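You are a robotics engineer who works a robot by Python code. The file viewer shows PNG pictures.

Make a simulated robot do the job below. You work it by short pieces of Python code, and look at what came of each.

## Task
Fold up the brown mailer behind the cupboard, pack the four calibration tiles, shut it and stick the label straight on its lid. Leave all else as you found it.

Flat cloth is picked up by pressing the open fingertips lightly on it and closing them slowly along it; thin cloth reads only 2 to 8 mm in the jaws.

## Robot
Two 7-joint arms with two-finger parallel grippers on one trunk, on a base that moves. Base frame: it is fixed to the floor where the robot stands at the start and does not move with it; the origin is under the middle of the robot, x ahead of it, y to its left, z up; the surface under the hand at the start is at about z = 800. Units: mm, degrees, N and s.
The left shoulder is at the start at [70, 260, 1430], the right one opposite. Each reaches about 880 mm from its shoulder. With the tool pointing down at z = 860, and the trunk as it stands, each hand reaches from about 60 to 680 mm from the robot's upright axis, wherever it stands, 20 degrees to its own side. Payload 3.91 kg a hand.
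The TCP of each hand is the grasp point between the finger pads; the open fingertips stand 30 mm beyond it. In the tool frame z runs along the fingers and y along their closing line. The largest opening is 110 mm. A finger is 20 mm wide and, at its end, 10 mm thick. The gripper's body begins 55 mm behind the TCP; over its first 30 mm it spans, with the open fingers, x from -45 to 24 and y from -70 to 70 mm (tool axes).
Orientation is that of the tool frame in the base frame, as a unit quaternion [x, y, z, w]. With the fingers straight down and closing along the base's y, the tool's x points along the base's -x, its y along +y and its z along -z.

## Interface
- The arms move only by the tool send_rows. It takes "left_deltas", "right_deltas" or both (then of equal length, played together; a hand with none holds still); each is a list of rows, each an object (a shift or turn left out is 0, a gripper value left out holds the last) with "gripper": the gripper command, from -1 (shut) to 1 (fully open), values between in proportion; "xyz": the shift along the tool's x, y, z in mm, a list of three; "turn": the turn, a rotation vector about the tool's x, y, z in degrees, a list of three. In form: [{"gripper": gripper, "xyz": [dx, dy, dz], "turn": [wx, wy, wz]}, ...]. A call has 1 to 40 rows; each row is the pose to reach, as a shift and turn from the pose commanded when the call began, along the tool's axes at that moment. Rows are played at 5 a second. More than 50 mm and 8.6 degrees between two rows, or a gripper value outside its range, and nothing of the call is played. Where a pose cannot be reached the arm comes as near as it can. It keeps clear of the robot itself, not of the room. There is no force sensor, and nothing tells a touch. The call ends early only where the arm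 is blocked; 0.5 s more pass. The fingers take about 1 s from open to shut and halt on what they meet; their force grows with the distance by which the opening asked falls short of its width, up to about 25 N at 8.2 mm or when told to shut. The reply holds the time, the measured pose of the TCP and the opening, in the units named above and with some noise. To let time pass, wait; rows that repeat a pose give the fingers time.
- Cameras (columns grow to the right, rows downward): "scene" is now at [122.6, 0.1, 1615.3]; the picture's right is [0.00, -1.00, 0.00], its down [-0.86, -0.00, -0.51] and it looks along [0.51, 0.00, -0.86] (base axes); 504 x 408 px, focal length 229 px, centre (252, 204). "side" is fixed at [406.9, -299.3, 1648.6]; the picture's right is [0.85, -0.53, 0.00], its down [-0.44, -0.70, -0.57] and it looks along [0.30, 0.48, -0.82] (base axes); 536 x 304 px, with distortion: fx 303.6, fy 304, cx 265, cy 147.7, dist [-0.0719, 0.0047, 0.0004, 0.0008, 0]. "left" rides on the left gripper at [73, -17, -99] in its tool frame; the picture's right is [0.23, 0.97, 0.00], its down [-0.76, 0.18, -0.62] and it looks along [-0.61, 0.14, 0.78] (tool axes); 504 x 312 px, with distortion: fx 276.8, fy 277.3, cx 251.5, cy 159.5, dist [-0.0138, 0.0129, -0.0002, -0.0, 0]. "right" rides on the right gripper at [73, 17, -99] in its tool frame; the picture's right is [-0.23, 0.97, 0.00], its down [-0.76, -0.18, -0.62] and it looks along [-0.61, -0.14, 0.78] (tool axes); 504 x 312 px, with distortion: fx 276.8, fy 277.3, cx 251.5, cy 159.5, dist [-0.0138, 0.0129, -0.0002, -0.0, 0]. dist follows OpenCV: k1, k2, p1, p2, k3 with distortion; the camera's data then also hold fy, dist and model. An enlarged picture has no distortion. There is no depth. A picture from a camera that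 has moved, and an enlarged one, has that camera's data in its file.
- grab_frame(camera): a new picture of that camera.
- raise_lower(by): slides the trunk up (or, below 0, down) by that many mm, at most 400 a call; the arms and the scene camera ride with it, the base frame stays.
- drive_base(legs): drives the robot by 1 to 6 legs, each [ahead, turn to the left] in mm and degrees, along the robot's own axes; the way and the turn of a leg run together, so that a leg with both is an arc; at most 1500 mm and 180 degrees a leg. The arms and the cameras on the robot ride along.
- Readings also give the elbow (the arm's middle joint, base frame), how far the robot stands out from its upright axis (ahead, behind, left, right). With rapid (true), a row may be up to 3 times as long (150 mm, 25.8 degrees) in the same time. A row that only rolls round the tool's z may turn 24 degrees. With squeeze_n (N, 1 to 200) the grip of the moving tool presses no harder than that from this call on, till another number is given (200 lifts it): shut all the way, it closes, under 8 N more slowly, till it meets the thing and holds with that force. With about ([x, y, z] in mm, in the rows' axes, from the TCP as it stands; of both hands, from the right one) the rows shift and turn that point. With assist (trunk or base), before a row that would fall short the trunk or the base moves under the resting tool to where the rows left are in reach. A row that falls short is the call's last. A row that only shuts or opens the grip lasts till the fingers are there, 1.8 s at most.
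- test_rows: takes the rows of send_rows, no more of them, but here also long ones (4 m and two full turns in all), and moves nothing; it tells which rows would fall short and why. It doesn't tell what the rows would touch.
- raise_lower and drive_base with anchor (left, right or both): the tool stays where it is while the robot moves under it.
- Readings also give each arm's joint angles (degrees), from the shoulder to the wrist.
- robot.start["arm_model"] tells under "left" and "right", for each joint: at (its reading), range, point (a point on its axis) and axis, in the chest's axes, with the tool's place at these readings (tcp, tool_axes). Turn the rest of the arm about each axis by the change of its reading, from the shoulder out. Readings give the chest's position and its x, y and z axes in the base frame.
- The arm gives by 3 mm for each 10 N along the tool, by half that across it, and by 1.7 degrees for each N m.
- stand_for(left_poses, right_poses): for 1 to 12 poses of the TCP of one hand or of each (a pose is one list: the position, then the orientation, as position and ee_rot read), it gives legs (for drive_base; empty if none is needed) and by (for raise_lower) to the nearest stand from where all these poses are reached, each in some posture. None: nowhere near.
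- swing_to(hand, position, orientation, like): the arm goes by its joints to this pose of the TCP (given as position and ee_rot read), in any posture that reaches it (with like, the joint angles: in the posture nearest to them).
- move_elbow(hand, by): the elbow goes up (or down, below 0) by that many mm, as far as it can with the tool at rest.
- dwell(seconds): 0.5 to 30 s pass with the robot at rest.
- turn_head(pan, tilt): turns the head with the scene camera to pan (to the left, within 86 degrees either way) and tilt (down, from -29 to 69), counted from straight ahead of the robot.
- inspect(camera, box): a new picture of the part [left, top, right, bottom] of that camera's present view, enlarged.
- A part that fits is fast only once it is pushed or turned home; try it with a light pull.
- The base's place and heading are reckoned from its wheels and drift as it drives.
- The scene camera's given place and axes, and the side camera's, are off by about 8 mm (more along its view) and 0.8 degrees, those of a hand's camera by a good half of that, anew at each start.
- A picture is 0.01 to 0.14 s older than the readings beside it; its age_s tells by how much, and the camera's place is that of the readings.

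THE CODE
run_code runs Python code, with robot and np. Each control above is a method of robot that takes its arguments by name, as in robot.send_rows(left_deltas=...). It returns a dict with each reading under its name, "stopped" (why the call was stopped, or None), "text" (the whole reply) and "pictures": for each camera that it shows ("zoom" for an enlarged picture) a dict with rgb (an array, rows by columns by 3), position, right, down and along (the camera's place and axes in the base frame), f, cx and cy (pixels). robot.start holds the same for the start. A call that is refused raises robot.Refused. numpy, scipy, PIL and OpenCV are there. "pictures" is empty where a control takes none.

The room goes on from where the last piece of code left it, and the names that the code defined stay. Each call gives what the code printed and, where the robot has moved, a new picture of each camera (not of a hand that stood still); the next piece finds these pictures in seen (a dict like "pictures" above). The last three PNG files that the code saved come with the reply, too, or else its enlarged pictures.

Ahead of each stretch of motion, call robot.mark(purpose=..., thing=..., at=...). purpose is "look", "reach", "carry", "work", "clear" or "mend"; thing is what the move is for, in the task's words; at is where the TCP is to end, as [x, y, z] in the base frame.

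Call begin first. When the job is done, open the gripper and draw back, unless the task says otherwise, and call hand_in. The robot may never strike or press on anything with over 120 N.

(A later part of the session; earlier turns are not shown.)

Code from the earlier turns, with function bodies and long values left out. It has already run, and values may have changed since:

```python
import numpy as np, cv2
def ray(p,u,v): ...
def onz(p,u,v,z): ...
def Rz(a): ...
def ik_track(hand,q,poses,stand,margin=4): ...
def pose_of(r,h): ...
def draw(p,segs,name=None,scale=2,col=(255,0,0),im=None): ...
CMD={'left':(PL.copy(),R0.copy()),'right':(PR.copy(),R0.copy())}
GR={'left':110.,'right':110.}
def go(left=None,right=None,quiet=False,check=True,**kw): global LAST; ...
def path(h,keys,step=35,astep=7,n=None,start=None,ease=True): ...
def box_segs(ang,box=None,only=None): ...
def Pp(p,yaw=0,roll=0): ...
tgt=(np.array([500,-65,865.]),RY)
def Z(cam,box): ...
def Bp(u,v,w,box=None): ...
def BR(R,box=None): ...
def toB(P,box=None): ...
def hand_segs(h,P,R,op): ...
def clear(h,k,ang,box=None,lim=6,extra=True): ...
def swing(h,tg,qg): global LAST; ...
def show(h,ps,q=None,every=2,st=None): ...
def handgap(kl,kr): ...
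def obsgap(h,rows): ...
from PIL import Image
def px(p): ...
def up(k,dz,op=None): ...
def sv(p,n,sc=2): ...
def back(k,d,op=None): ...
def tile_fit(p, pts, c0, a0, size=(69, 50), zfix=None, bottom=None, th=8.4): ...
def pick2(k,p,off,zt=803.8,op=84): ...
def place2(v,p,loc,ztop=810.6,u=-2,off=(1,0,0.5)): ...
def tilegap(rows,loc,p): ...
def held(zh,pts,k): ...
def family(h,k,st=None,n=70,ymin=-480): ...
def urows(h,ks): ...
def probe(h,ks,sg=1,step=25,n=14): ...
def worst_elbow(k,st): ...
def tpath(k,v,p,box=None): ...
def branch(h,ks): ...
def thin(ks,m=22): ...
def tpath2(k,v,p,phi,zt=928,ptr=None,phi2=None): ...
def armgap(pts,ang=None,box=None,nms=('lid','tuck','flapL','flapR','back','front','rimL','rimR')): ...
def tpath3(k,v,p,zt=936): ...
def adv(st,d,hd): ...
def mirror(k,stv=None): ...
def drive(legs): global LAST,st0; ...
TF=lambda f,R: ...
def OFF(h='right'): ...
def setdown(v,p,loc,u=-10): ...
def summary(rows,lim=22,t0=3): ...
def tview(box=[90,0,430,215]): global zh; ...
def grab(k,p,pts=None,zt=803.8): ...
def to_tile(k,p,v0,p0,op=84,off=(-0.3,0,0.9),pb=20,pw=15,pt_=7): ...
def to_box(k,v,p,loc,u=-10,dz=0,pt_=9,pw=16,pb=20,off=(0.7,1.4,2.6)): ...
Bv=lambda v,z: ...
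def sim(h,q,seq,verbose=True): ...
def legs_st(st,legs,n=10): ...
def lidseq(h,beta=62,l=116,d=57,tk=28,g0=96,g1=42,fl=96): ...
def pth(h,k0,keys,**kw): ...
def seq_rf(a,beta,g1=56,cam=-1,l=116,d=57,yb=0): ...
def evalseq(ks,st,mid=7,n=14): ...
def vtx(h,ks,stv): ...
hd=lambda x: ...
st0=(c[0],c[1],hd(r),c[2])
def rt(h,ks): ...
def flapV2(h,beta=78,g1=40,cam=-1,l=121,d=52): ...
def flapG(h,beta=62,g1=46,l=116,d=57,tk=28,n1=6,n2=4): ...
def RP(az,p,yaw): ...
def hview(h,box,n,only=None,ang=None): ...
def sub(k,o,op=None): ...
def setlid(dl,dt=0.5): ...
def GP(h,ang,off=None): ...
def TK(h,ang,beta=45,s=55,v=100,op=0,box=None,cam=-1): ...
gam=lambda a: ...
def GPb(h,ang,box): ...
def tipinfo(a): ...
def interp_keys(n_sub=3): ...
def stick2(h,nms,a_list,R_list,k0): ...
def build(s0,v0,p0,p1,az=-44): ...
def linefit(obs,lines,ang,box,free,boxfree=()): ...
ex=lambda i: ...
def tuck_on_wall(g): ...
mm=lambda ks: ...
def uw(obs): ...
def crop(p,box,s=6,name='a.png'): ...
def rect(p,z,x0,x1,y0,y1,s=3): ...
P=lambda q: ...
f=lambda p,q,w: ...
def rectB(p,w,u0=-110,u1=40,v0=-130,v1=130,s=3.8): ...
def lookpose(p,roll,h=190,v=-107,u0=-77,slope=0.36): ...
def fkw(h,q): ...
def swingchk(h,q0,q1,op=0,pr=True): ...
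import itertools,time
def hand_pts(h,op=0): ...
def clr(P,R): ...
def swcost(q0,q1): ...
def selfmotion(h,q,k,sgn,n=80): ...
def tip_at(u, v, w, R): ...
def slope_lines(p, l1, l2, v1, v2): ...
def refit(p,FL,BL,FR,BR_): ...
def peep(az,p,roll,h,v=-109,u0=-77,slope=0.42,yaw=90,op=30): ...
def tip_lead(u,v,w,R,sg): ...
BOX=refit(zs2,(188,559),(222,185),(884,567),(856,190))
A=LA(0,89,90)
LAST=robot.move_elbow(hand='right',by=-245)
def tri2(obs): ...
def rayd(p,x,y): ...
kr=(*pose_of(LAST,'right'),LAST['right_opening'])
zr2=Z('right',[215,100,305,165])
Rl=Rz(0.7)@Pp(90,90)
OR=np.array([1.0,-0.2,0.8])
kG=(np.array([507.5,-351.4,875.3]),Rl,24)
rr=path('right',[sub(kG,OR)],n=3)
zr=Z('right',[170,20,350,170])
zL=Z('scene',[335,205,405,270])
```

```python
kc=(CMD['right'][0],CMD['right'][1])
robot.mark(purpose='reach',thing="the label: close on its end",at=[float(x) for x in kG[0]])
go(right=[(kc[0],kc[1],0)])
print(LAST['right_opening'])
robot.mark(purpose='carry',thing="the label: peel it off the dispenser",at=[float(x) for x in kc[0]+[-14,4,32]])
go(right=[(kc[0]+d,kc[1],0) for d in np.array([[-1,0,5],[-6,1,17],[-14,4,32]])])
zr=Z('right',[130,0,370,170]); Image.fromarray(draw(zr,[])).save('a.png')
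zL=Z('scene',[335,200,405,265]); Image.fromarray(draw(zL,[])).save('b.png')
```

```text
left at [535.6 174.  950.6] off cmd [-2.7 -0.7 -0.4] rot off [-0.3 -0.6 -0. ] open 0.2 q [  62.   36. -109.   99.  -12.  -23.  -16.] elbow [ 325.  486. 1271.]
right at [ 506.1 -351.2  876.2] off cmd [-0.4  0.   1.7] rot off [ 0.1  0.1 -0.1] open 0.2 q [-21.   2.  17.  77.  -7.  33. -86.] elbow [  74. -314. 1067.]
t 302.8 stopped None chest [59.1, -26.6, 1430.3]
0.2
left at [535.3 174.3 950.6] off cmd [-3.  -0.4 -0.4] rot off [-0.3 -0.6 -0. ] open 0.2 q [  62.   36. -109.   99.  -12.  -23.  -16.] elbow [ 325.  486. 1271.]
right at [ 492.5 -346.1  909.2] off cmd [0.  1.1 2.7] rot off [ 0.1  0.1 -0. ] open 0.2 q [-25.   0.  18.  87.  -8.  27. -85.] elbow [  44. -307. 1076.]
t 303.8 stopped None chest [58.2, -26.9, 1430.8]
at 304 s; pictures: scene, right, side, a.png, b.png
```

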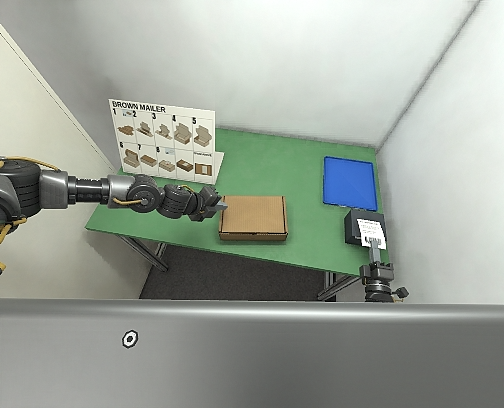

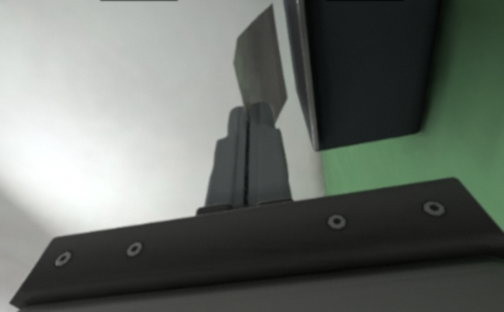

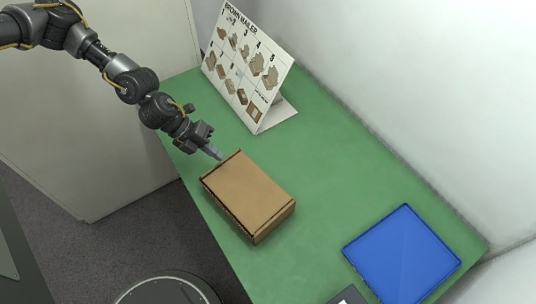

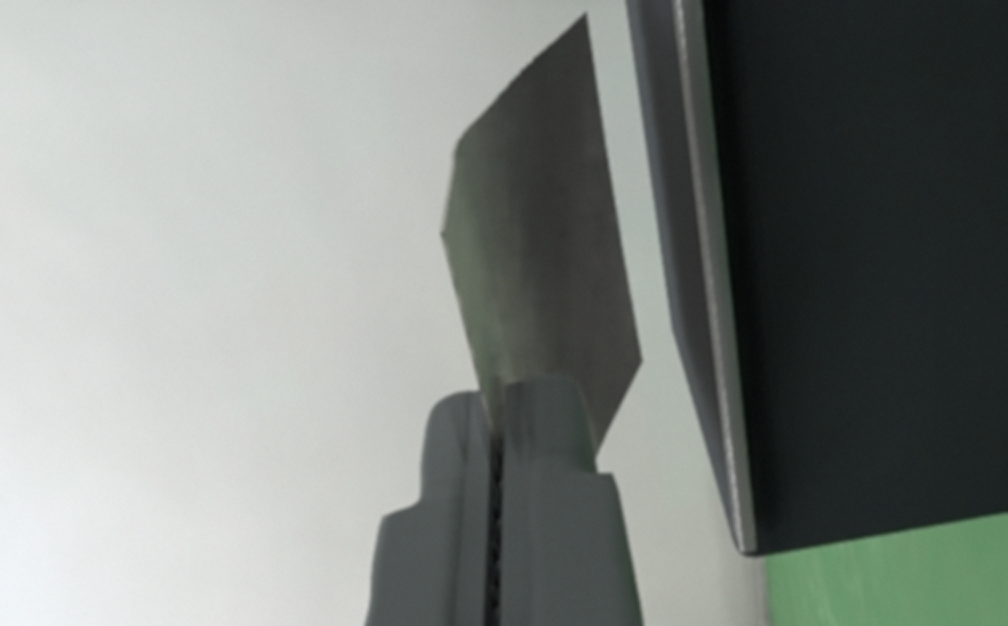

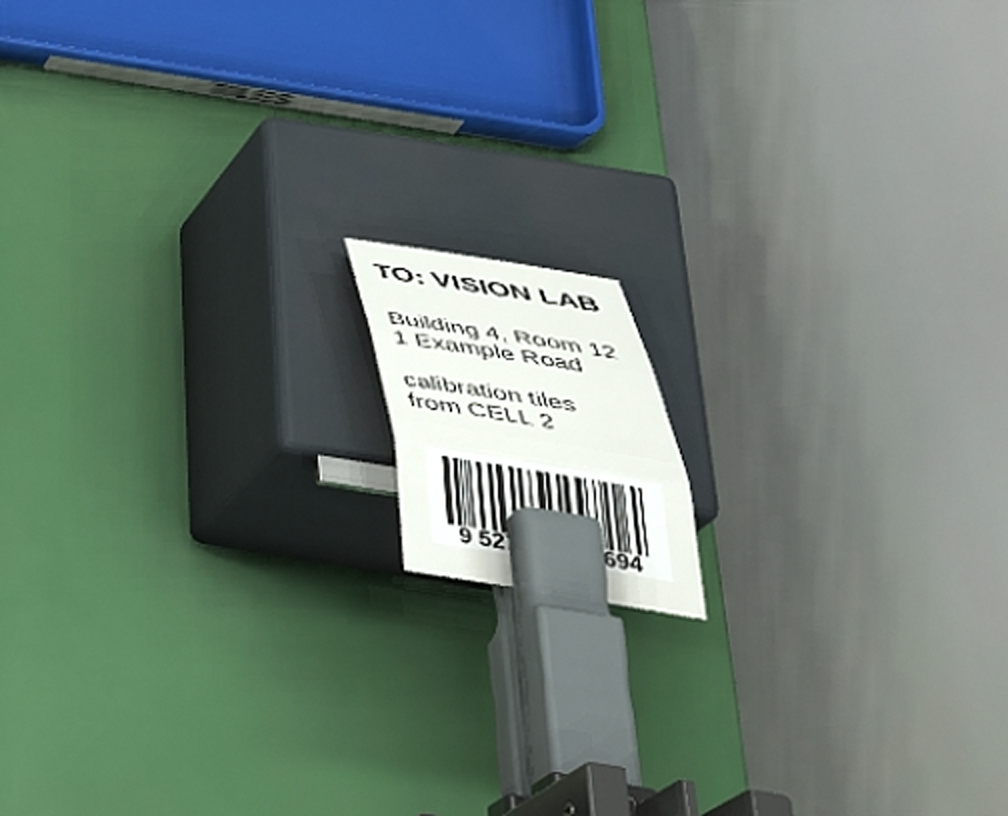

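```python
kr=(*pose_of(LAST,'right'),0); LT={}
for nm,a,b in (('nearR',(706,619),(441,235)),('bendR',(686,468),(457,145)),('farR',(620,280),(586,13)),('farL',(343,238),(642,360))):
    X,e=tri2([(zL,a),(zr,b)]); LT[nm]=kr[1].T@(X-kr[0]); print(nm,X,e,'tool',LT[nm].round(1))
X=onz(zL,*px((404,571)),kr[0][2]); LT['nearL']=kr[1].T@(X-kr[0]); print('nearL',LT['nearL'].round(1)); X=onz(zL,*px((706,619)),kr[0][2]); print('nearR',(kr[1].T@(X-kr[0])).round(1))
zz=Z('right',[225,0,305,110]); Image.fromarray((255*(draw(zz,[])/255.)**0.6).astype(np.uint8)).save('a.png')
zs2=Z('scene',[205,183,300,250]); Image.fromarray(draw(zs2,box_segs(A,BOX,only=['lid','rimL','rimR']))).save('b.png')
```

```text
nearR [ 503.9 -384.1  907.5] [0.8, 0.8] tool [38.1  1.6 10.9]
bendR [ 545.4 -382.3  908.1] [1.3, 1.3] tool [36.8  0.9 52.5]
farR [ 612.5 -382.   885.2] [1.3, 1.3] tool [ 37.4  23.7 119.6]
farL [ 612.2 -307.1  885. ] [0.1, 0.1] tool [-37.5  24.  120.2]
nearL [-37.6   0.1  10.1]
nearR [38.  -0.1 10.5]
at 304 s; pictures: a.png, b.png
```

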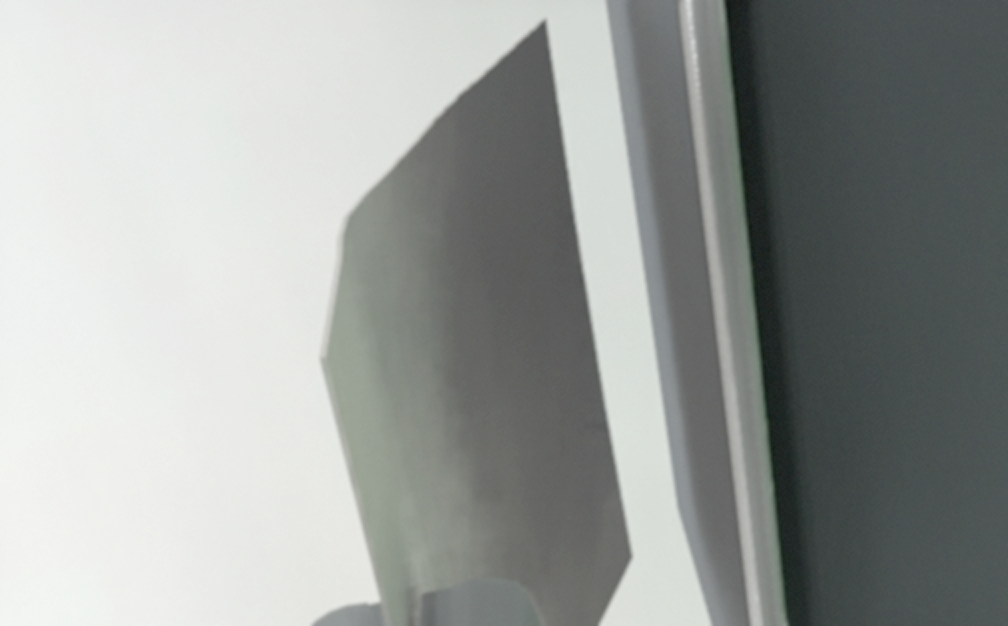

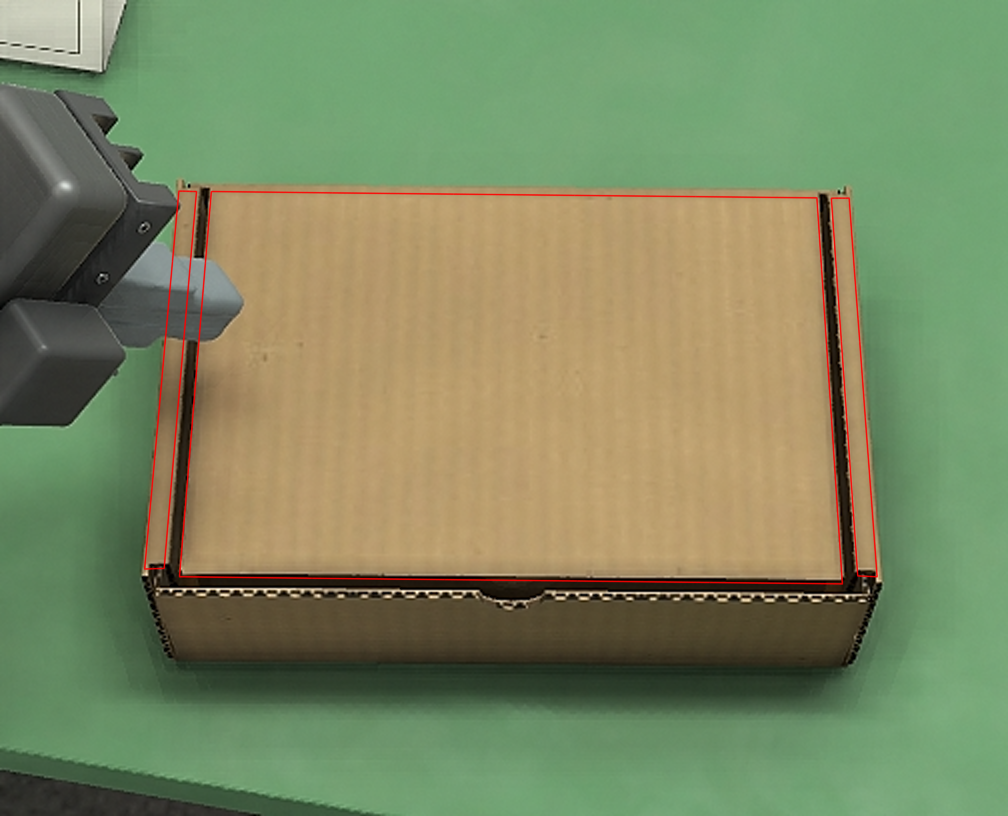

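```python
im=cv2.cvtColor(draw(zz,[]),cv2.COLOR_RGB2GRAY).astype(float)
prof=[]
for y in range(26,356,10):
    row=im[y,280:600]; bg=row[:20].mean(); i=np.argmax(row<bg-14); x=280+i
    o,d=rayd(zz,x,y); o=kr[1].T@(o-kr[0]); d=kr[1].T@d; X=o+d*(38.3-o[0])/d[0]; prof.append((X[2],X[1]))
prof=np.array(prof)[::-1]; print(prof.round(1).tolist())
BOX=refit(zs2,(146,579),(180,182),(879,583),(850,188)); Rb=BR(np.eye(3)); uh,vh=Rb[:,0],Rb[:,1]
zc2=Z('side',[195,140,305,250]); Image.fromarray(draw(zc2,box_segs(A,BOX,only=['lid','rimL','rimR']))).save('a.png')
```

```text
[[11.9, 2.1], [14.0, 2.1], [16.2, 2.1], [18.3, 2.1], [20.6, 2.2], [22.9, 2.2], [25.3, 2.3], [27.8, 2.3], [30.4, 2.3], [33.0, 2.3], [35.9, 2.2], [38.8, 2.1], [41.6, 2.3], [44.6, 2.4], [47.2, 3.0], [49.9, 3.7], [52.5, 4.5], [55.1, 5.4], [57.9, 6.3], [60.9, 7.0], [63.8, 7.9], [66.9, 8.8], [70.2, 9.6], [73.5, 10.5], [76.9, 11.5], [80.2, 12.7], [87.9, 10.3], [93.2, 10.2], [100.5, 8.7], [106.7, 8.3], [108.9, 11.2], [117.5, 9.5], [125.8, 8.3]]
{'x': np.float64(568.6), 'y': np.float64(62.6), 'yaw': np.float64(10.3)} res [1. 1. 2. 2.]
at 304 s; pictures: a.png
```

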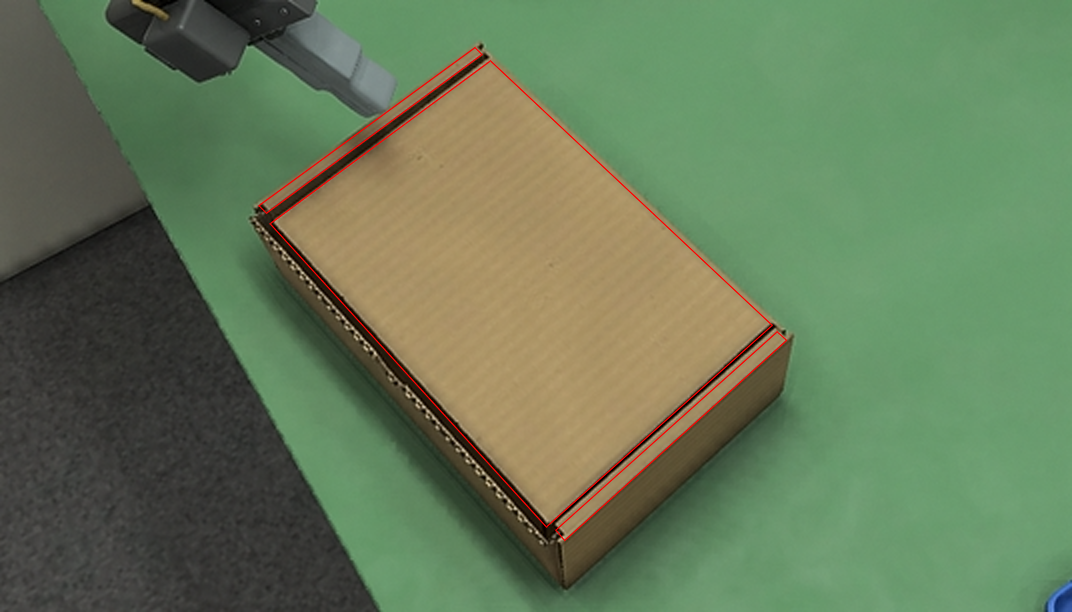

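```python
VL=-20.5; Rs=BR(Pp(80,90)); OR=np.array([0.,0.5,2.0])
kH=(Bp(-57.5,VL,131),Rs,0); kF=(Bp(-66.6,VL,93),Rs,0)
rr=path('right',[(np.array([488,-290,940.]),Rz(2)@Pp(89,90),0),(np.array([505,-80,950.]),Rz(8)@Pp(84,90),0),sub(kH,OR)],step=38,astep=7)
lay=[(Bp(-58,VL,120),Rs,0),(Bp(-61,VL,112.5),Rs,0),(Bp(-63.4,VL,106),Rs,0),(Bp(-65.3,VL,99),Rs,0),kF]
print(len(rr),rt('right',rr+lay)); qn=np.array(LAST['right_joint angles']); show('right',rr+lay,every=3)
tipw=lambda k:toB(k[0]+k[1]@[0,24,120])
print([round(tipw(k)[2]) for k in rr],[round(tipw(k)[1]) for k in rr])
print(clear('right',kF,A,lim=20),obsgap('right',rr))
Rw=RP(-55,38,-90)
def dab(u,R=Rw,v=VL,w=75.0):
    V=np.array([[x,y,30] for x in(-10,10) for y in(-10,10)])@R.T; m=V[V[:,2]<V[:,2].min()+0.5].mean(0); return (Bp(u,v,w)-m,R,0)
for u in (38,0,-38): print(u,toB(dab(u)[0]).round(0),handgap(dab(u),kF),rt('left',[up(dab(u),20),up(dab(u),-4)]))
```

```text
13 ok
   3 [ 488. -280.  941.] [-28.  -5.  14.  97.  -7.  20. -91.] elb [  21. -271. 1084.] err 0
   6 [ 495. -181.  948.] [ -27.  -12.    6.   99.   -5.   14. -100.] elb [  23. -220. 1087.] err 0
   9 [505. -75. 950.] [ -23.  -18.   -5.   95.    1.   12. -108.] elb [  40. -175. 1089.] err 0
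   12 [514.  10. 936.] [ -17.  -18.  -18.   85.   16.   12. -107.] elb [  77. -157. 1083.] err 0
   15 [512.  32. 914.] [ -14.  -19.  -21.   77.   20.   16. -104.] elb [  95. -151. 1080.] err 0
   18 [507.  31. 894.] [ -13.  -19.  -20.   72.   20.   19. -103.] elb [ 100. -151. 1079.] err 0
[95, 108, 113, 115, 115, 115, 115, 114, 112, 107, 100, 92, 85] [-390, -367, -339, -308, -273, -237, -200, -164, -129, -97, -68, -43, -21]
['tipp/front 16', 'fingp/front 5', 'fingm/front 20', 'tipp/lid 4', 'fingp/lid 4', 'tipm/lid 13', 'fingm/lid 18', 'tipp/tuck 12', 'fingp/tuck 5', 'fingm/tuck 20'] {'disp': (46, 'tipp'), 'tray': (210, 'tipp'), 'card': (275, 'tipm'), 'label': (33, 'tipp')}
38 [ 32. -12. 105.] (47, 'house', 'tipm') ok
0 [ -6. -12. 105.] (13, 'fingm', 'tipm') ok
-38 [-44. -12. 105.] (-5, 'tipp', 'tipm') ok
at 304 s; pictures: scene, side
```

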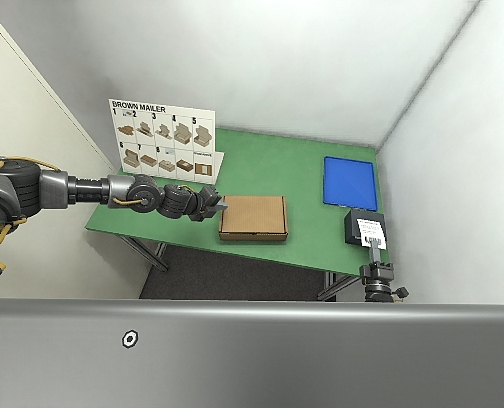

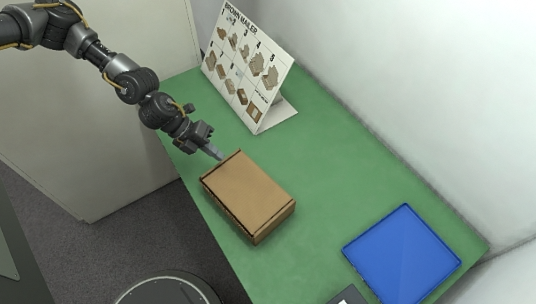

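```python
kH=(Bp(-57.5,VL,135),Rs,0)
rr=path('right',[(np.array([488,-290,942.]),Rz(2)@Pp(89,90),0),(np.array([505,-80,952.]),Rz(8)@Pp(84,90),0),sub(kH,OR)],step=36,astep=7)
robot.mark(purpose='carry',thing="the label",at=[float(x) for x in kF[0]])
go(right=rr)
tgt=[(Bp(a[0],a[1],75),Bp(b[0],b[1],75)) for a,b in zip([(-58,17.5),(56,17.5),(56,-58.5),(-58,-58.5)],[(56,17.5),(56,-58.5),(-58,-58.5),(-58,17.5)])]
zs2=Z('scene',[215,188,295,250]); Image.fromarray(draw(zs2,tgt+box_segs(A,BOX,only=['lid']))).save('a.png')
zc2=Z('side',[205,150,305,240]); Image.fromarray(draw(zc2,tgt)).save('b.png')
zr=Z('right',[150,0,390,170]); Image.fromarray(draw(zr,tgt)).save('c.png')
```

```text
left at [537.4 173.2 951.1] off cmd [-0.9 -1.5  0.1] rot off [-0.3 -0.5 -0.1] open 0.2 q [  62.   36. -109.   99.  -12.  -23.  -16.] elbow [ 326.  482. 1273.]
right at [ 491.3 -343.9  906.6] off cmd [ -24.4 -375.6  -27.4] rot off [ 1.3 -9.6 -9.6] open 0.2 q [-23.  22. -23.  83.  43.  22. -58.] elbow [  84. -421. 1093.]
t 305.6 stopped stopped in row 1 (right hand): the arm was blocked; the commanded pose is now the measured one chest [61.0, -26.0, 1431.6]
t: 305.6
left_position: [537.4, 173.2, 951.1]
left_ee_rot: [0.867, 0.359, 0.134, 0.32]
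left_opening: 0.2
left_joint angles: [62.0, 35.5, -109.0, 98.7, -12.3, -23.1, -16.1]
left_elbow: [325.5, 482.1, 1272.8]
right_position: [491.3, -343.9, 906.6]
right_ee_rot: [-0.503, 0.5, -0.494, 0.504]
right_opening: 0.2
right_joint angles: [-23.2, 22.1, -23.0, 83.3, 42.8, 22.3, -58.1]
right_elbow: [84.4, -420.6, 1092.8]
right joints allow a turn about the tool's z of: [270.0, -130.0]
trunk travel left (down, up): [-942.0, -2.0]
robot x, y, heading: [60.4, -24.8, 10.2]
stands out: [539.0, 284.0, 533.0, 469.0]
chest position: [61.0, -26.0, 1431.6]
chest axes: [[0.9845, 0.1753, -0.001], [-0.1753, 0.9845, -0.0002], [0.001, 0.0004, 1.0]]
head pan, tilt: [0.2, 59.6]
stopped in row 1 (right hand): the arm was blocked; the commanded pose is now the measured one
Traceback (most recent call last):
  File "code293", line 4, in <module>
    go(right=rr)
    ~~^^^^^^^^^^
  File "code15", line 43, in go
    if r['stopped']: print(r['text']); raise RuntimeError('stopped')
                                       ^^^^^^^^^^^^^^^^^^^^^^^^^^^^^
RuntimeError: stopped
at 306 s; pictures: scene, side
```

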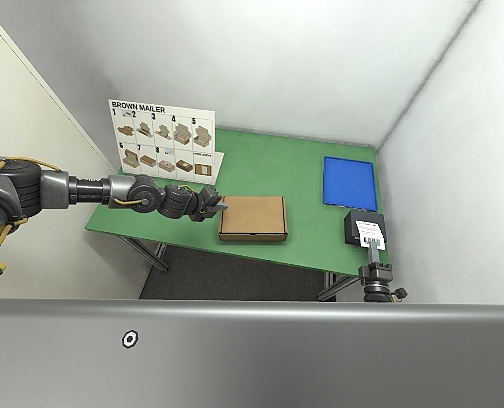

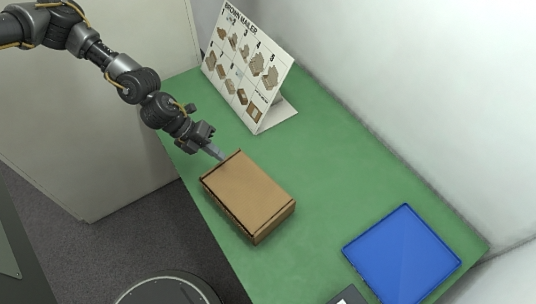

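```python
CMD['right']=pose_of(LAST,'right'); GR['right']=0
kr=(*CMD['right'],0); qn=np.array(LAST['right_joint angles'])
zr=Z('right',[130,0,370,170]); Image.fromarray(draw(zr,[])).save('a.png')
zL=Z('scene',[335,200,405,265]); Image.fromarray(draw(zL,[])).save('b.png')
e0=kr[0]-fkw('right',qn)[0]; print('fk err',e0.round(1))
for nm,kq in (('hover',(kH[0]+[0,0,8],Rs,0)),('mid',(np.array([505,-110,955.]),Rz(7)@Pp(86,90),0))):
  for q0 in ([-12,-10,-35,85,35,8,-92],[-6,-5,-50,80,48,0,-82],[-20,-12,-12,90,12,14,-102]):
    o=ik_track('right',q0,[kq[:2]]*2,st0)[-1]; P_=[fkw('right',qn+(o[0]-qn)*t) for t in np.linspace(0,1,11)]
    print(nm,o[0].round(0),o[1].round(0),'worst',worst_elbow(kq,st0))
    print('    tip z',[round((x[0]+e0+x[1]@[0,24,120])[2]) for x in P_],'y',[round(x[0][1]) for x in P_])
    print('    x',[round(x[0][0]) for x in P_],'elb',[round(x[2][3][1]) for x in P_],'roll',[round(np.degrees(np.arcsin(x[1][2,0]))) for x in P_])
```

```text
fk err [ 1.   1.2 -0.1]
hover [-11. -11. -36.  82.  36.   7. -97.] [ 114. -187. 1066.] worst -295
    tip z [883, 870, 860, 853, 849, 848, 851, 858, 868, 882, 899] y [-345, -312, -278, -242, -205, -166, -127, -87, -47, -7, 32]
    x [490, 491, 493, 495, 498, 501, 504, 507, 510, 513, 516] elb [-420, -398, -375, -352, -329, -305, -282, -258, -234, -210, -187] roll [0, 0, 0, 0, 0, 0, 0, 0, 0, 0, 0]
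hover [ -4.  -5. -51.  80.  51.   1. -88.] [ 153. -215. 1057.] worst -295
    tip z [883, 871, 862, 856, 852, 852, 855, 862, 871, 884, 899] y [-345, -312, -277, -240, -203, -164, -125, -86, -46, -7, 32]
    x [490, 493, 497, 501, 504, 508, 511, 513, 515, 516, 516] elb [-420, -400, -380, -360, -339, -319, -298, -277, -256, -235, -215] roll [0, 0, -1, -1, -1, -1, -1, -1, -1, 0, 0]
hover [ -15.  -18.  -25.   84.   23.   10. -105.] [  88. -157. 1080.] worst -295
    tip z [883, 868, 857, 849, 844, 843, 846, 853, 865, 880, 899] y [-345, -312, -277, -241, -203, -164, -125, -85, -46, -6, 32]
    x [490, 490, 491, 492, 494, 496, 499, 503, 507, 511, 516] elb [-420, -395, -369, -343, -317, -290, -263, -236, -210, -183, -157] roll [0, 0, 0, 0, 0, 0, 0, 0, 0, 0, 0]
mid [-18.   3. -31.  96.  34.  10. -89.] [  81. -293. 1064.] worst -414
    tip z [883, 880, 879, 879, 881, 884, 889, 895, 903, 912, 923] y [-345, -322, -298, -274, -251, -227, -203, -179, -156, -133, -110]
    x [490, 491, 493, 494, 495, 497, 499, 500, 502, 503, 505] elb [-420, -408, -395, -383, -370, -358, -345, -332, -319, -306, -293] roll [0, 0, 0, 0, 0, 0, 0, 0, 0, 0, 0]
mid [-12.  11. -47.  94.  51.   5. -81.] [ 126. -330. 1060.] worst -414
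    tip z [883, 883, 884, 885, 888, 892, 896, 902, 908, 915, 923] y [-345, -321, -298, -274, -250, -226, -203, -179, -156, -133, -110]
    x [490, 494, 497, 500, 502, 504, 505, 506, 506, 506, 505] elb [-420, -411, -402, -393, -384, -375, -366, -357, -348, -339, -330] roll [0, 0, 0, 0, 0, 0, 0, 0, 0, 0, 0]
mid [ -24.   -9.  -11.   97.   11.   13. -100.] [  42. -227. 1078.] worst -414
    tip z [883, 876, 872, 870, 871, 874, 880, 887, 897, 909, 923] y [-345, -320, -294, -269, -244, -220, -196, -173, -151, -130, -110]
    x [490, 490, 491, 491, 493, 494, 496, 498, 500, 502, 505] elb [-420, -401, -383, -364, -345, -325, -305, -286, -266, -246, -227] roll [0, -1, -1, -1, -1, -1, -1, -1, -1, -1, 0]
at 306 s; pictures: a.png, b.png
```

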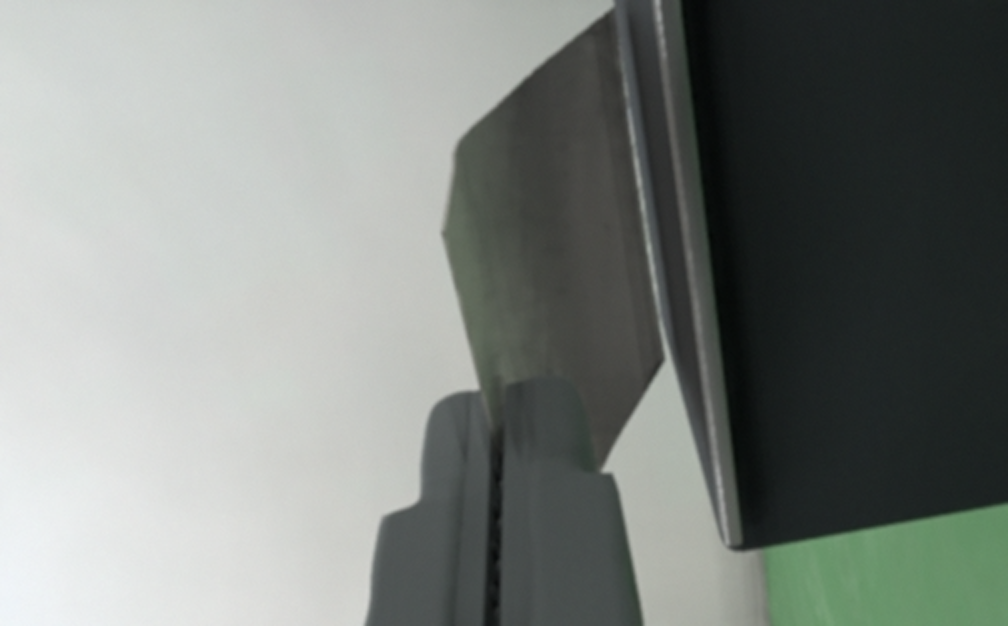

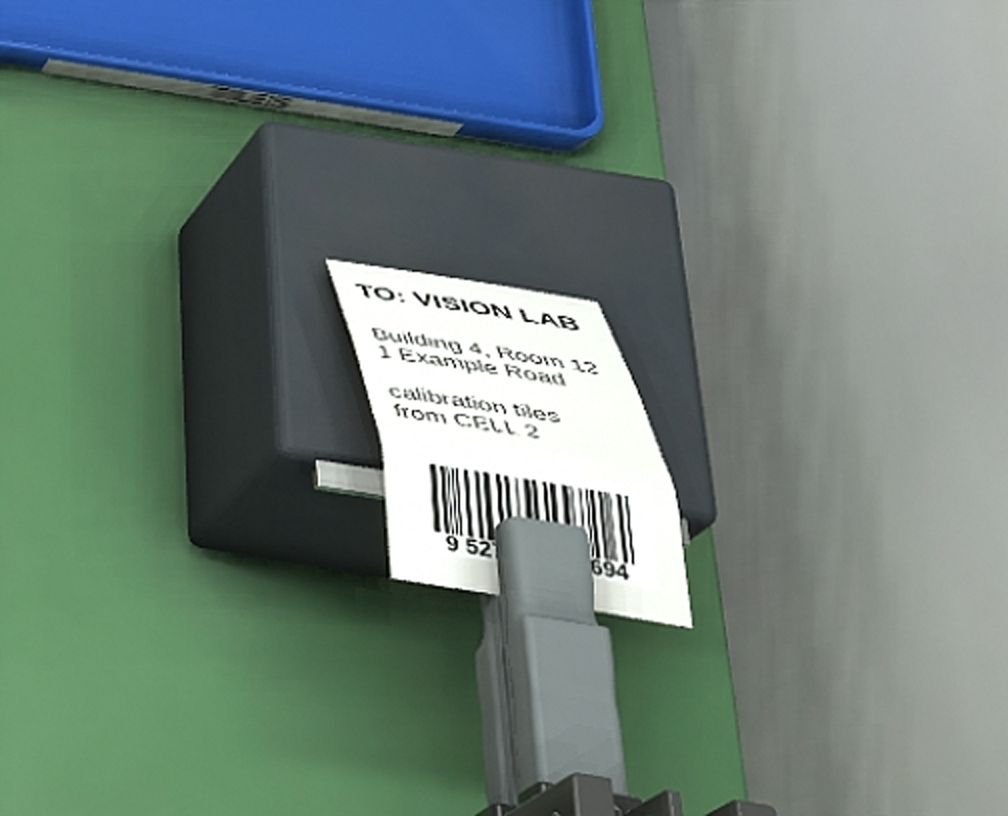

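```python
res=[]
for x_,y_,z_,p_ in itertools.product((505,525),(-90,-60,-30),(960,980,1000),(86,90,94)):
    kq=(np.array([x_,y_,z_],float),Rz(8)@Pp(p_,90),0); we=worst_elbow(kq,st0)
    if we<-398: continue
    for q0 in ([-12,5,-45,94,48,5,-84],[-8,10,-55,94,58,0,-78]):
        o=ik_track('right',q0,[kq[:2]]*2,st0)[-1]
        if o[2]>1: continue
        P_=[fkw('right',qn+(o[0]-qn)*t) for t in np.linspace(0,1,11)]
        tz=[(x[0]+x[1]@[0,28,119])[2] for x in P_]; ey=[x[2][3][1] for x in P_]
        if tz[1]-tz[0]>2.5 and ey[1]>ey[0]+4:
            res.append((round(np.linalg.norm(kq[0]-kr[0])+np.linalg.norm(kq[0]-kH[0])+2*abs(p_-86)),kq,o[0],np.round(tz),round(ey[-1]),we,p_))
res.sort(key=lambda r:r[0])
for r_ in res[:6]: print(r_[0],r_[1][0],r_[6],r_[2].round(0),r_[3],r_[4],r_[5])
```

```text
412 [ 505.  -60. 1000.] 86 [ -7.   9. -57.  99.  59.  -3. -88.] [879. 882. 887. 894. 901. 909. 919. 929. 940. 952. 964.] -311 -387
413 [525. -90. 980.] 94 [ -5.  11. -55.  89.  59.   9. -77.] [879. 882. 886. 892. 899. 907. 916. 926. 937. 948. 960.] -323 -397
413 [ 525.  -60. 1000.] 86 [ -4.   9. -56.  98.  58.  -4. -87.] [879. 882. 887. 893. 900. 908. 918. 928. 939. 951. 964.] -308 -385
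420 [ 505.  -60. 1000.] 90 [ -6.   9. -57.  96.  60.   3. -86.] [879. 883. 888. 895. 903. 912. 922. 934. 946. 959. 972.] -309 -383
421 [ 525.  -60. 1000.] 90 [ -4.   9. -56.  95.  59.   1. -85.] [879. 882. 888. 894. 902. 911. 921. 933. 945. 958. 972.] -306 -381
428 [ 505.  -60. 1000.] 94 [-11.   5. -47.  94.  50.  12. -88.] [879. 881. 886. 892. 900. 910. 921. 933. 948. 963. 980.] -290 -380
at 306 s; pictures: none, as the robot has not moved
```

```python
_,kq,qq=res[0][:3]
robot.mark(purpose='carry',thing="the label",at=[float(x) for x in kF[0]])
r=swing('right',kq[:2],qq); print(r['stopped'])
qn=np.array(LAST['right_joint angles']); OR=OFF('right').copy(); print(OR)
kH=(Bp(-57.5,VL,138),Rs,0)
rr=path('right',[sub(kH,OR)],step=26,astep=6)
print(len(rr),[worst_elbow(k,st0) for k in rr],rt('right',rr+lay)); show('right',rr+lay,every=3)
zr=Z('right',[130,0,370,170]); Image.fromarray(draw(zr,[])).save('a.png')
zL=Z('scene',[265,195,325,262]); Image.fromarray(draw(zL,[])).save('b.png')
```

```text
left at [536.1 172.4 951.6] off cmd [-2.2 -2.3  0.6] rot off [-0.3 -0.5 -0.1] open 0.2 q [  62.   36. -109.   99.  -12.  -23.  -16.] elbow [ 325.  483. 1270.]
right at [ 504.3  -61.1 1001.3] off cmd [-0.7 -1.1  1.3] rot off [-0.2  0.1 -0.1] open 0.2 q [ -7.   9. -56. 100.  59.  -3. -89.] elbow [ 150. -309. 1055.]
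t 307.2 stopped None chest [59.7, -27.0, 1432.3]
[538.0, 284.0, 533.0, 363.0]
None
[-0.7 -1.1  1.3]
6 [-374, -359, -341, -322, -305, -292] ok
   3 [511. -13. 969.] [ -4.   3. -57.  89.  57.  -2. -86.] elb [ 160. -266. 1052.] err 0
   6 [516.  33. 938.] [ -2.  -4. -56.  77.  55.  -1. -83.] elb [ 171. -219. 1056.] err 0
   9 [510.  31. 907.] [ -2.  -5. -55.  69.  55.   4. -78.] elb [ 169. -211. 1057.] err 0
   11 [507.  31. 894.] [ -2.  -6. -54.  65.  55.   6. -76.] elb [ 169. -205. 1058.] err 0
at 307 s; pictures: scene, right, side, a.png, b.png
```

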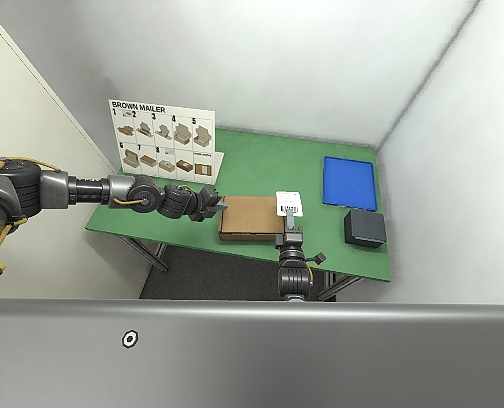

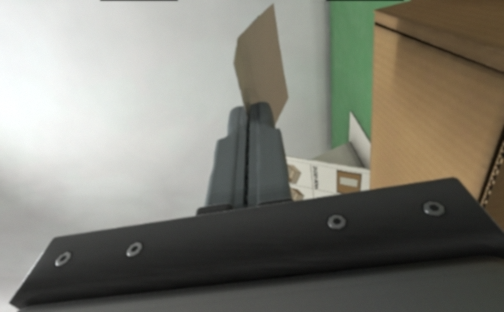

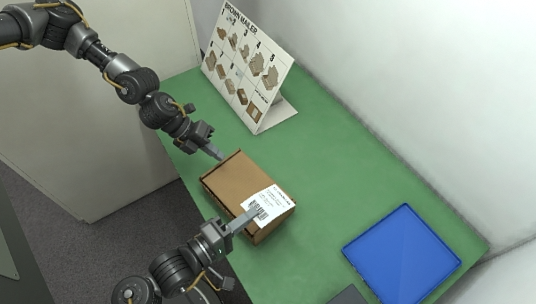

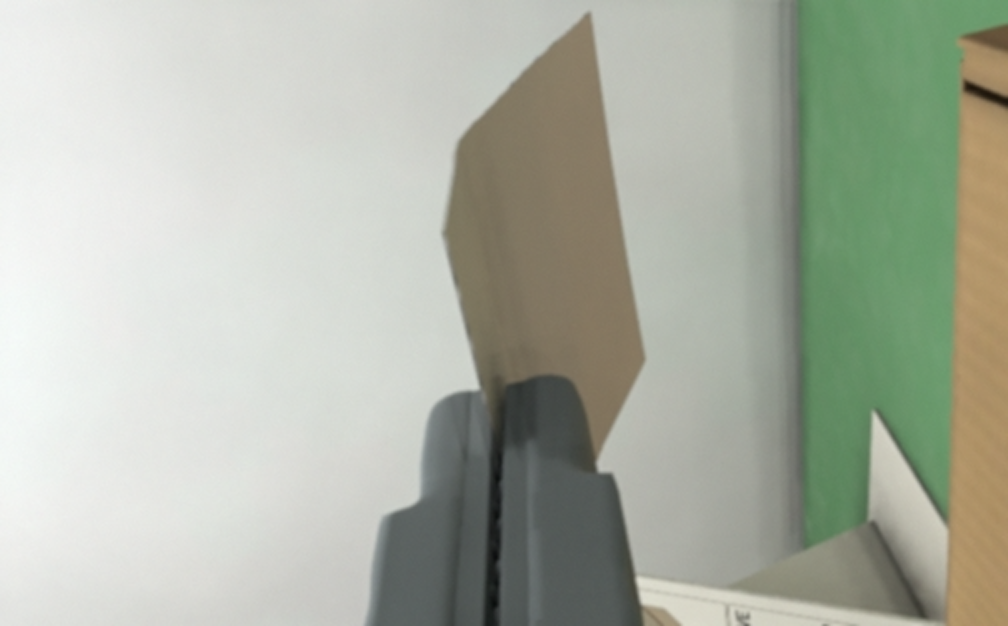

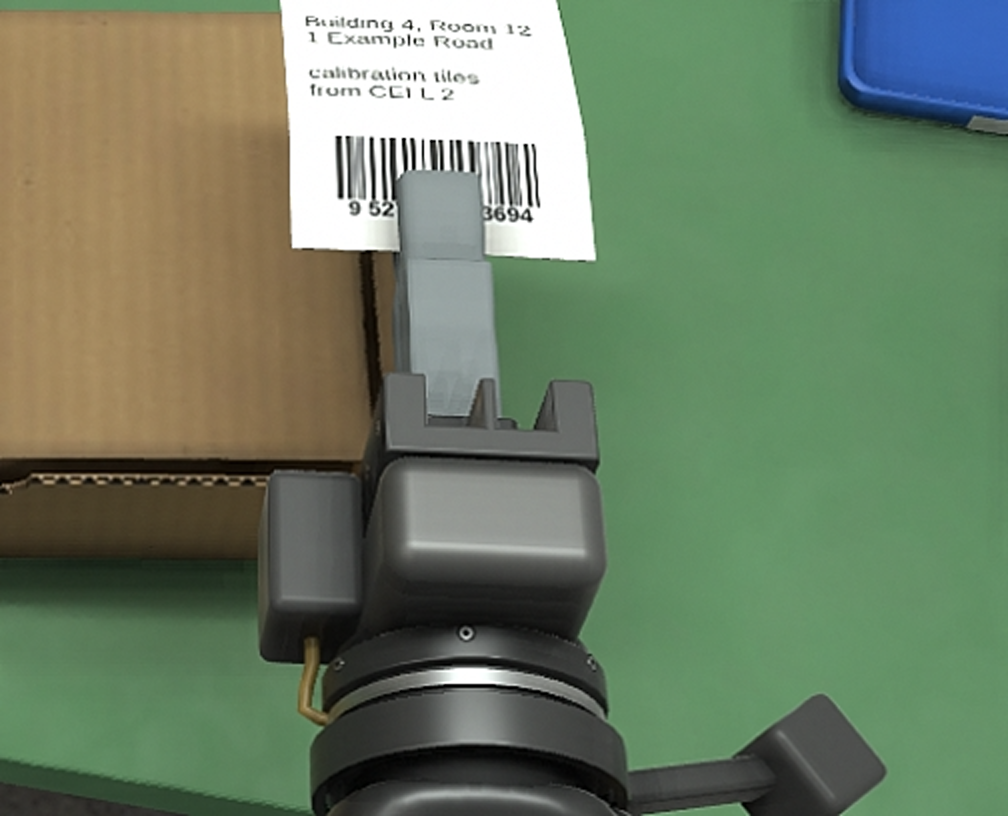

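```python
robot.mark(purpose='carry',thing="the label",at=[float(x) for x in kF[0]])
go(right=rr)
tgt=[(Bp(a[0],a[1],75),Bp(b[0],b[1],75)) for a,b in zip([(-58,17.5),(56,17.5),(56,-58.5),(-58,-58.5)],[(56,17.5),(56,-58.5),(-58,-58.5),(-58,17.5)])]
zs2=Z('scene',[215,188,295,250]); Image.fromarray(draw(zs2,tgt+box_segs(A,BOX,only=['lid']))).save('a.png')
zc2=Z('side',[205,150,305,240]); Image.fromarray(draw(zc2,tgt+box_segs(A,BOX,only=['lid']))).save('b.png')
zr=Z('right',[150,0,390,170]); Image.fromarray(draw(zr,tgt)).save('c.png')
```

```text
left at [536.1 172.8 951.5] off cmd [-2.2 -1.9  0.5] rot off [-0.3 -0.5 -0.1] open 0.2 q [  62.   36. -109.   99.  -12.  -23.  -16.] elbow [ 325.  483. 1270.]
right at [515.6  33.7 939.7] off cmd [-0.8  0.4  2. ] rot off [-0.  -0.1 -0.1] open 0.2 q [ -2.  -4. -55.  78.  55.  -1. -84.] elbow [ 169. -221. 1058.]
t 308.9 stopped None chest [58.7, -26.6, 1432.6]
at 309 s; pictures: scene, right, side, a.png, b.png, c.png
```

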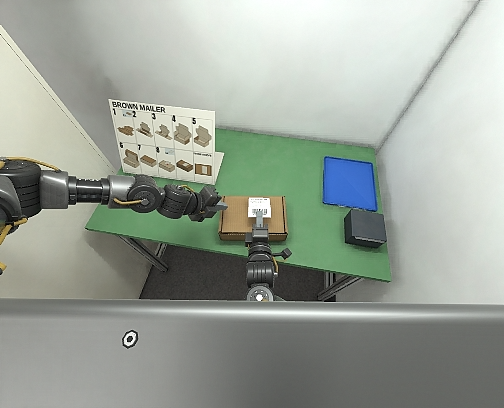

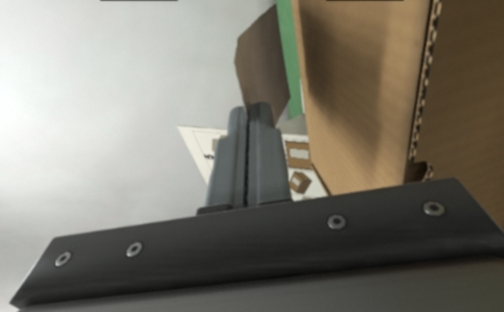

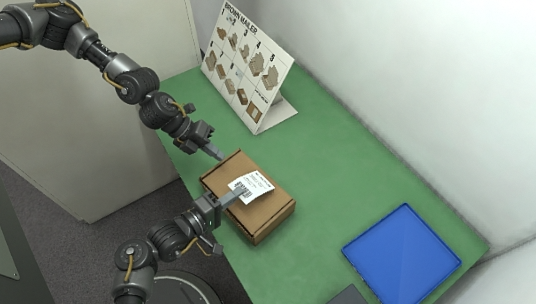

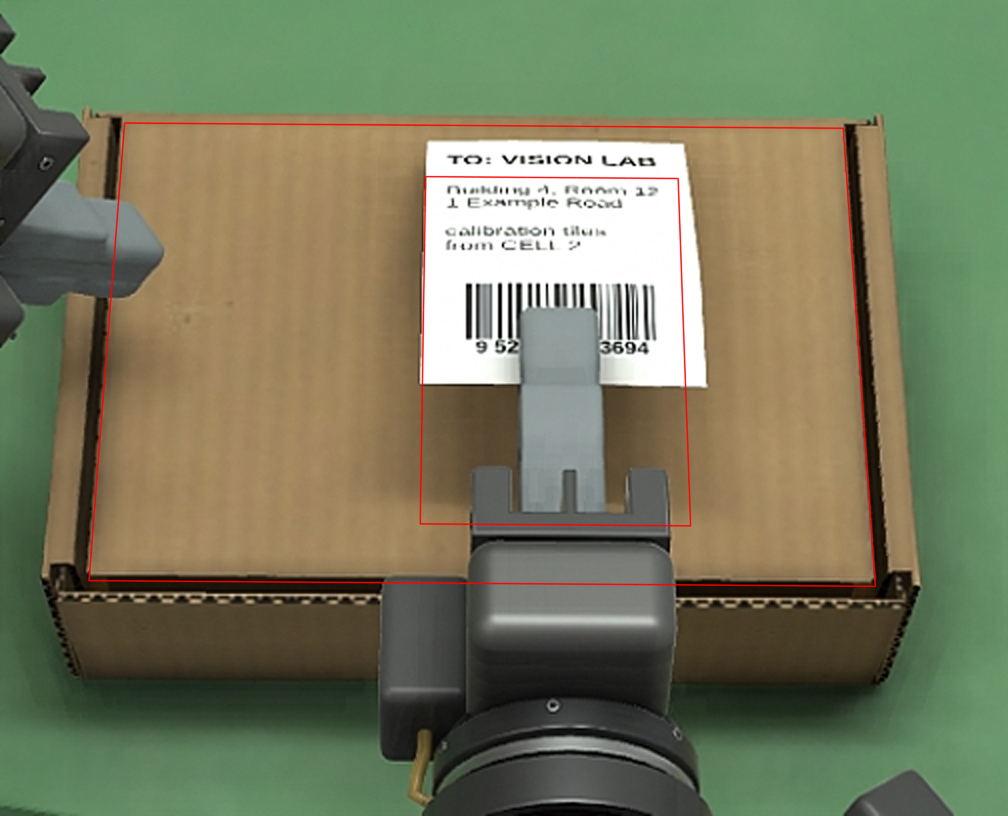

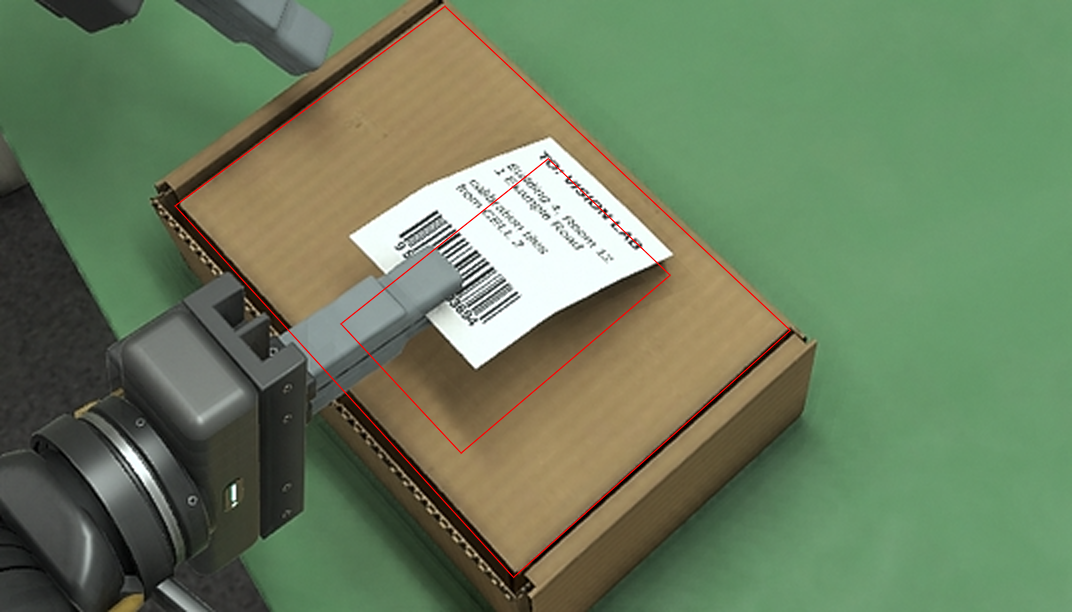

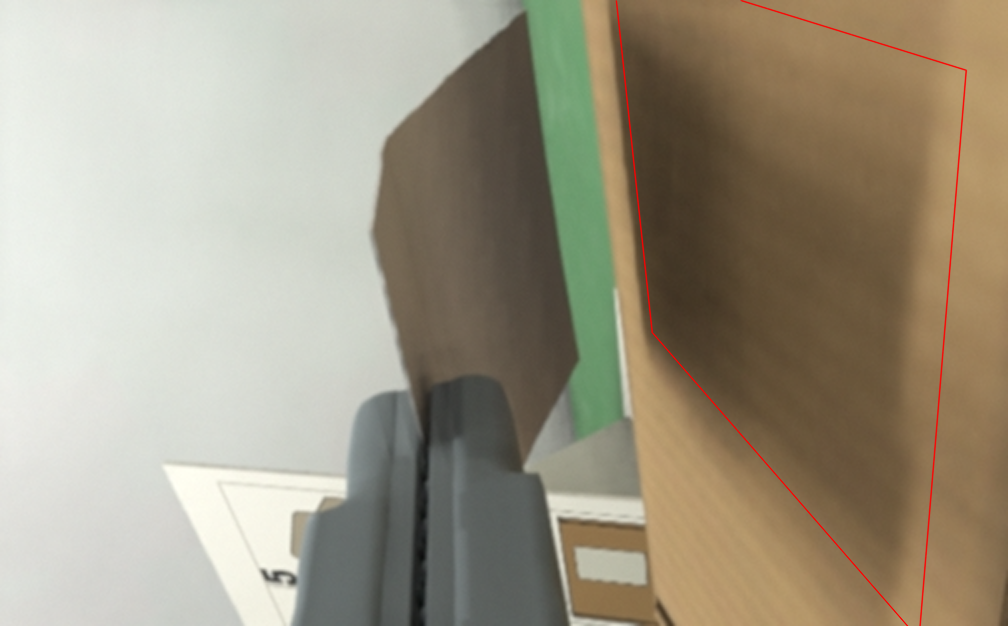

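```python
C={}
for nm,a,b in (('farL',(427,140),(549,137)),('farR',(684,143),(674,255)),('nearL',(420,383),(350,236)),('nearR',(707,387),(476,368))):
    X,e=tri2([(zs2,a),(zc2,b)]); C[nm]=toB(X); print(nm,C[nm].round(1),e)
for nm,a,b in (('lid front L',(91,574),(176,204)),('lid front R',(874,580),(516,574)),('lid back L',(121,118),(446,6)),('lid back R',(846,124),(790,327))):
    X,e=tri2([(zs2,a),(zc2,b)]); C[nm]=toB(X); print(nm,C[nm].round(1),e)
ang=lambda a,b:np.degrees(np.arctan2(C[b][0]-C[a][0],C[a][1]-C[b][1]))
print('yaw label',ang('farL','farR').round(2),ang('nearL','nearR').round(2),'lid',ang('lid front L','lid front R').round(2),ang('lid back L','lid back R').round(2))
print(toB(pose_of(LAST,'right')[0]).round(1))
```

```text
farL [56.7 16.6 93.9] [0.3, 0.3]
farR [ 57.2 -59.3  92.8] [0.1, 0.1]
nearL [-44.9  16.9 135.7] [0.1, 0.1]
nearR [-45.6 -58.9 136.7] [0.3, 0.3]
lid front L [-74.7 108.4  76. ] [0.2, 0.2]
lid front R [ -73.7 -109.4   73.7] [0.1, 0.1]
lid back L [ 76.9 110.4  72.2] [0.7, 0.7]
lid back R [  74.4 -109.9   77.5] [0.3, 0.3]
yaw label 0.37 -0.54 lid 0.27 -0.64
[-57.3 -19.  138.7]
at 309 s; pictures: none, as the robot has not moved
```

```python
OR=np.array([-0.8,0.6,2.0]); kF=(Bp(-66.8,VL+0.6,92.5),Rs,0)
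lay=[(Bp(u,VL+0.6,w),Rs,0) for u,w in ((-57.8,131),(-58.2,123),(-59.8,116),(-62.2,109),(-64.3,102.5),(-65.9,96.5))]+[kF]
rr=[sub(k,OR) for k in lay]
OLs=np.array([-3,-1.5,1.0]); kD=dab(38)
rl=path('left',[(Bp(25,60,145),Rw,0),sub(up(kD,20),OLs)],n=len(rr))
print([handgap(a,b)[0] for a,b in zip(rl,rr)],[toB(k[0]+30*k[1][:,2]).round(0).tolist() for k in rl])
assert min(handgap(a,b)[0] for a,b in zip(rl,rr))>25
robot.mark(purpose='carry',thing="the label: lay it on the lid",at=[float(x) for x in kF[0]])
go(left=rl,right=rr)
zs2=Z('scene',[215,188,295,250]); Image.fromarray(draw(zs2,tgt)).save('a.png')
zc2=Z('side',[205,150,305,240]); Image.fromarray(draw(zc2,tgt)).save('b.png')
zr=Z('right',[150,0,390,170]); Image.fromarray(draw(zr,[])).save('c.png')
```

```text
[92, 83, 77, 71, 66, 61, 58] [[12.0, 87.0, 126.0], [24.0, 71.0, 125.0], [33.0, 51.0, 122.0], [40.0, 30.0, 119.0], [44.0, 9.0, 113.0], [46.0, -10.0, 106.0], [46.0, -26.0, 100.0]]
left at [602.9  54.7 927.3] off cmd [-2.2 -3.5  2.5] rot off [-0.5 -0.9 -0.2] open 0.2 q [  61.   14. -106.   78.  -18.  -22.  -10.] elbow [ 389.  362. 1242.]
right at [506.5  31.7 894.1] off cmd [-0.7  1.2  2.6] rot off [-0.  -0.1 -0.1] open 0.2 q [ -2.  -6. -53.  65.  54.   7. -77.] elbow [ 171. -204. 1059.]
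t 310.9 stopped None chest [59.2, -26.8, 1432.6]
at 311 s; pictures: scene, right, left, side, a.png, b.png, c.png
```

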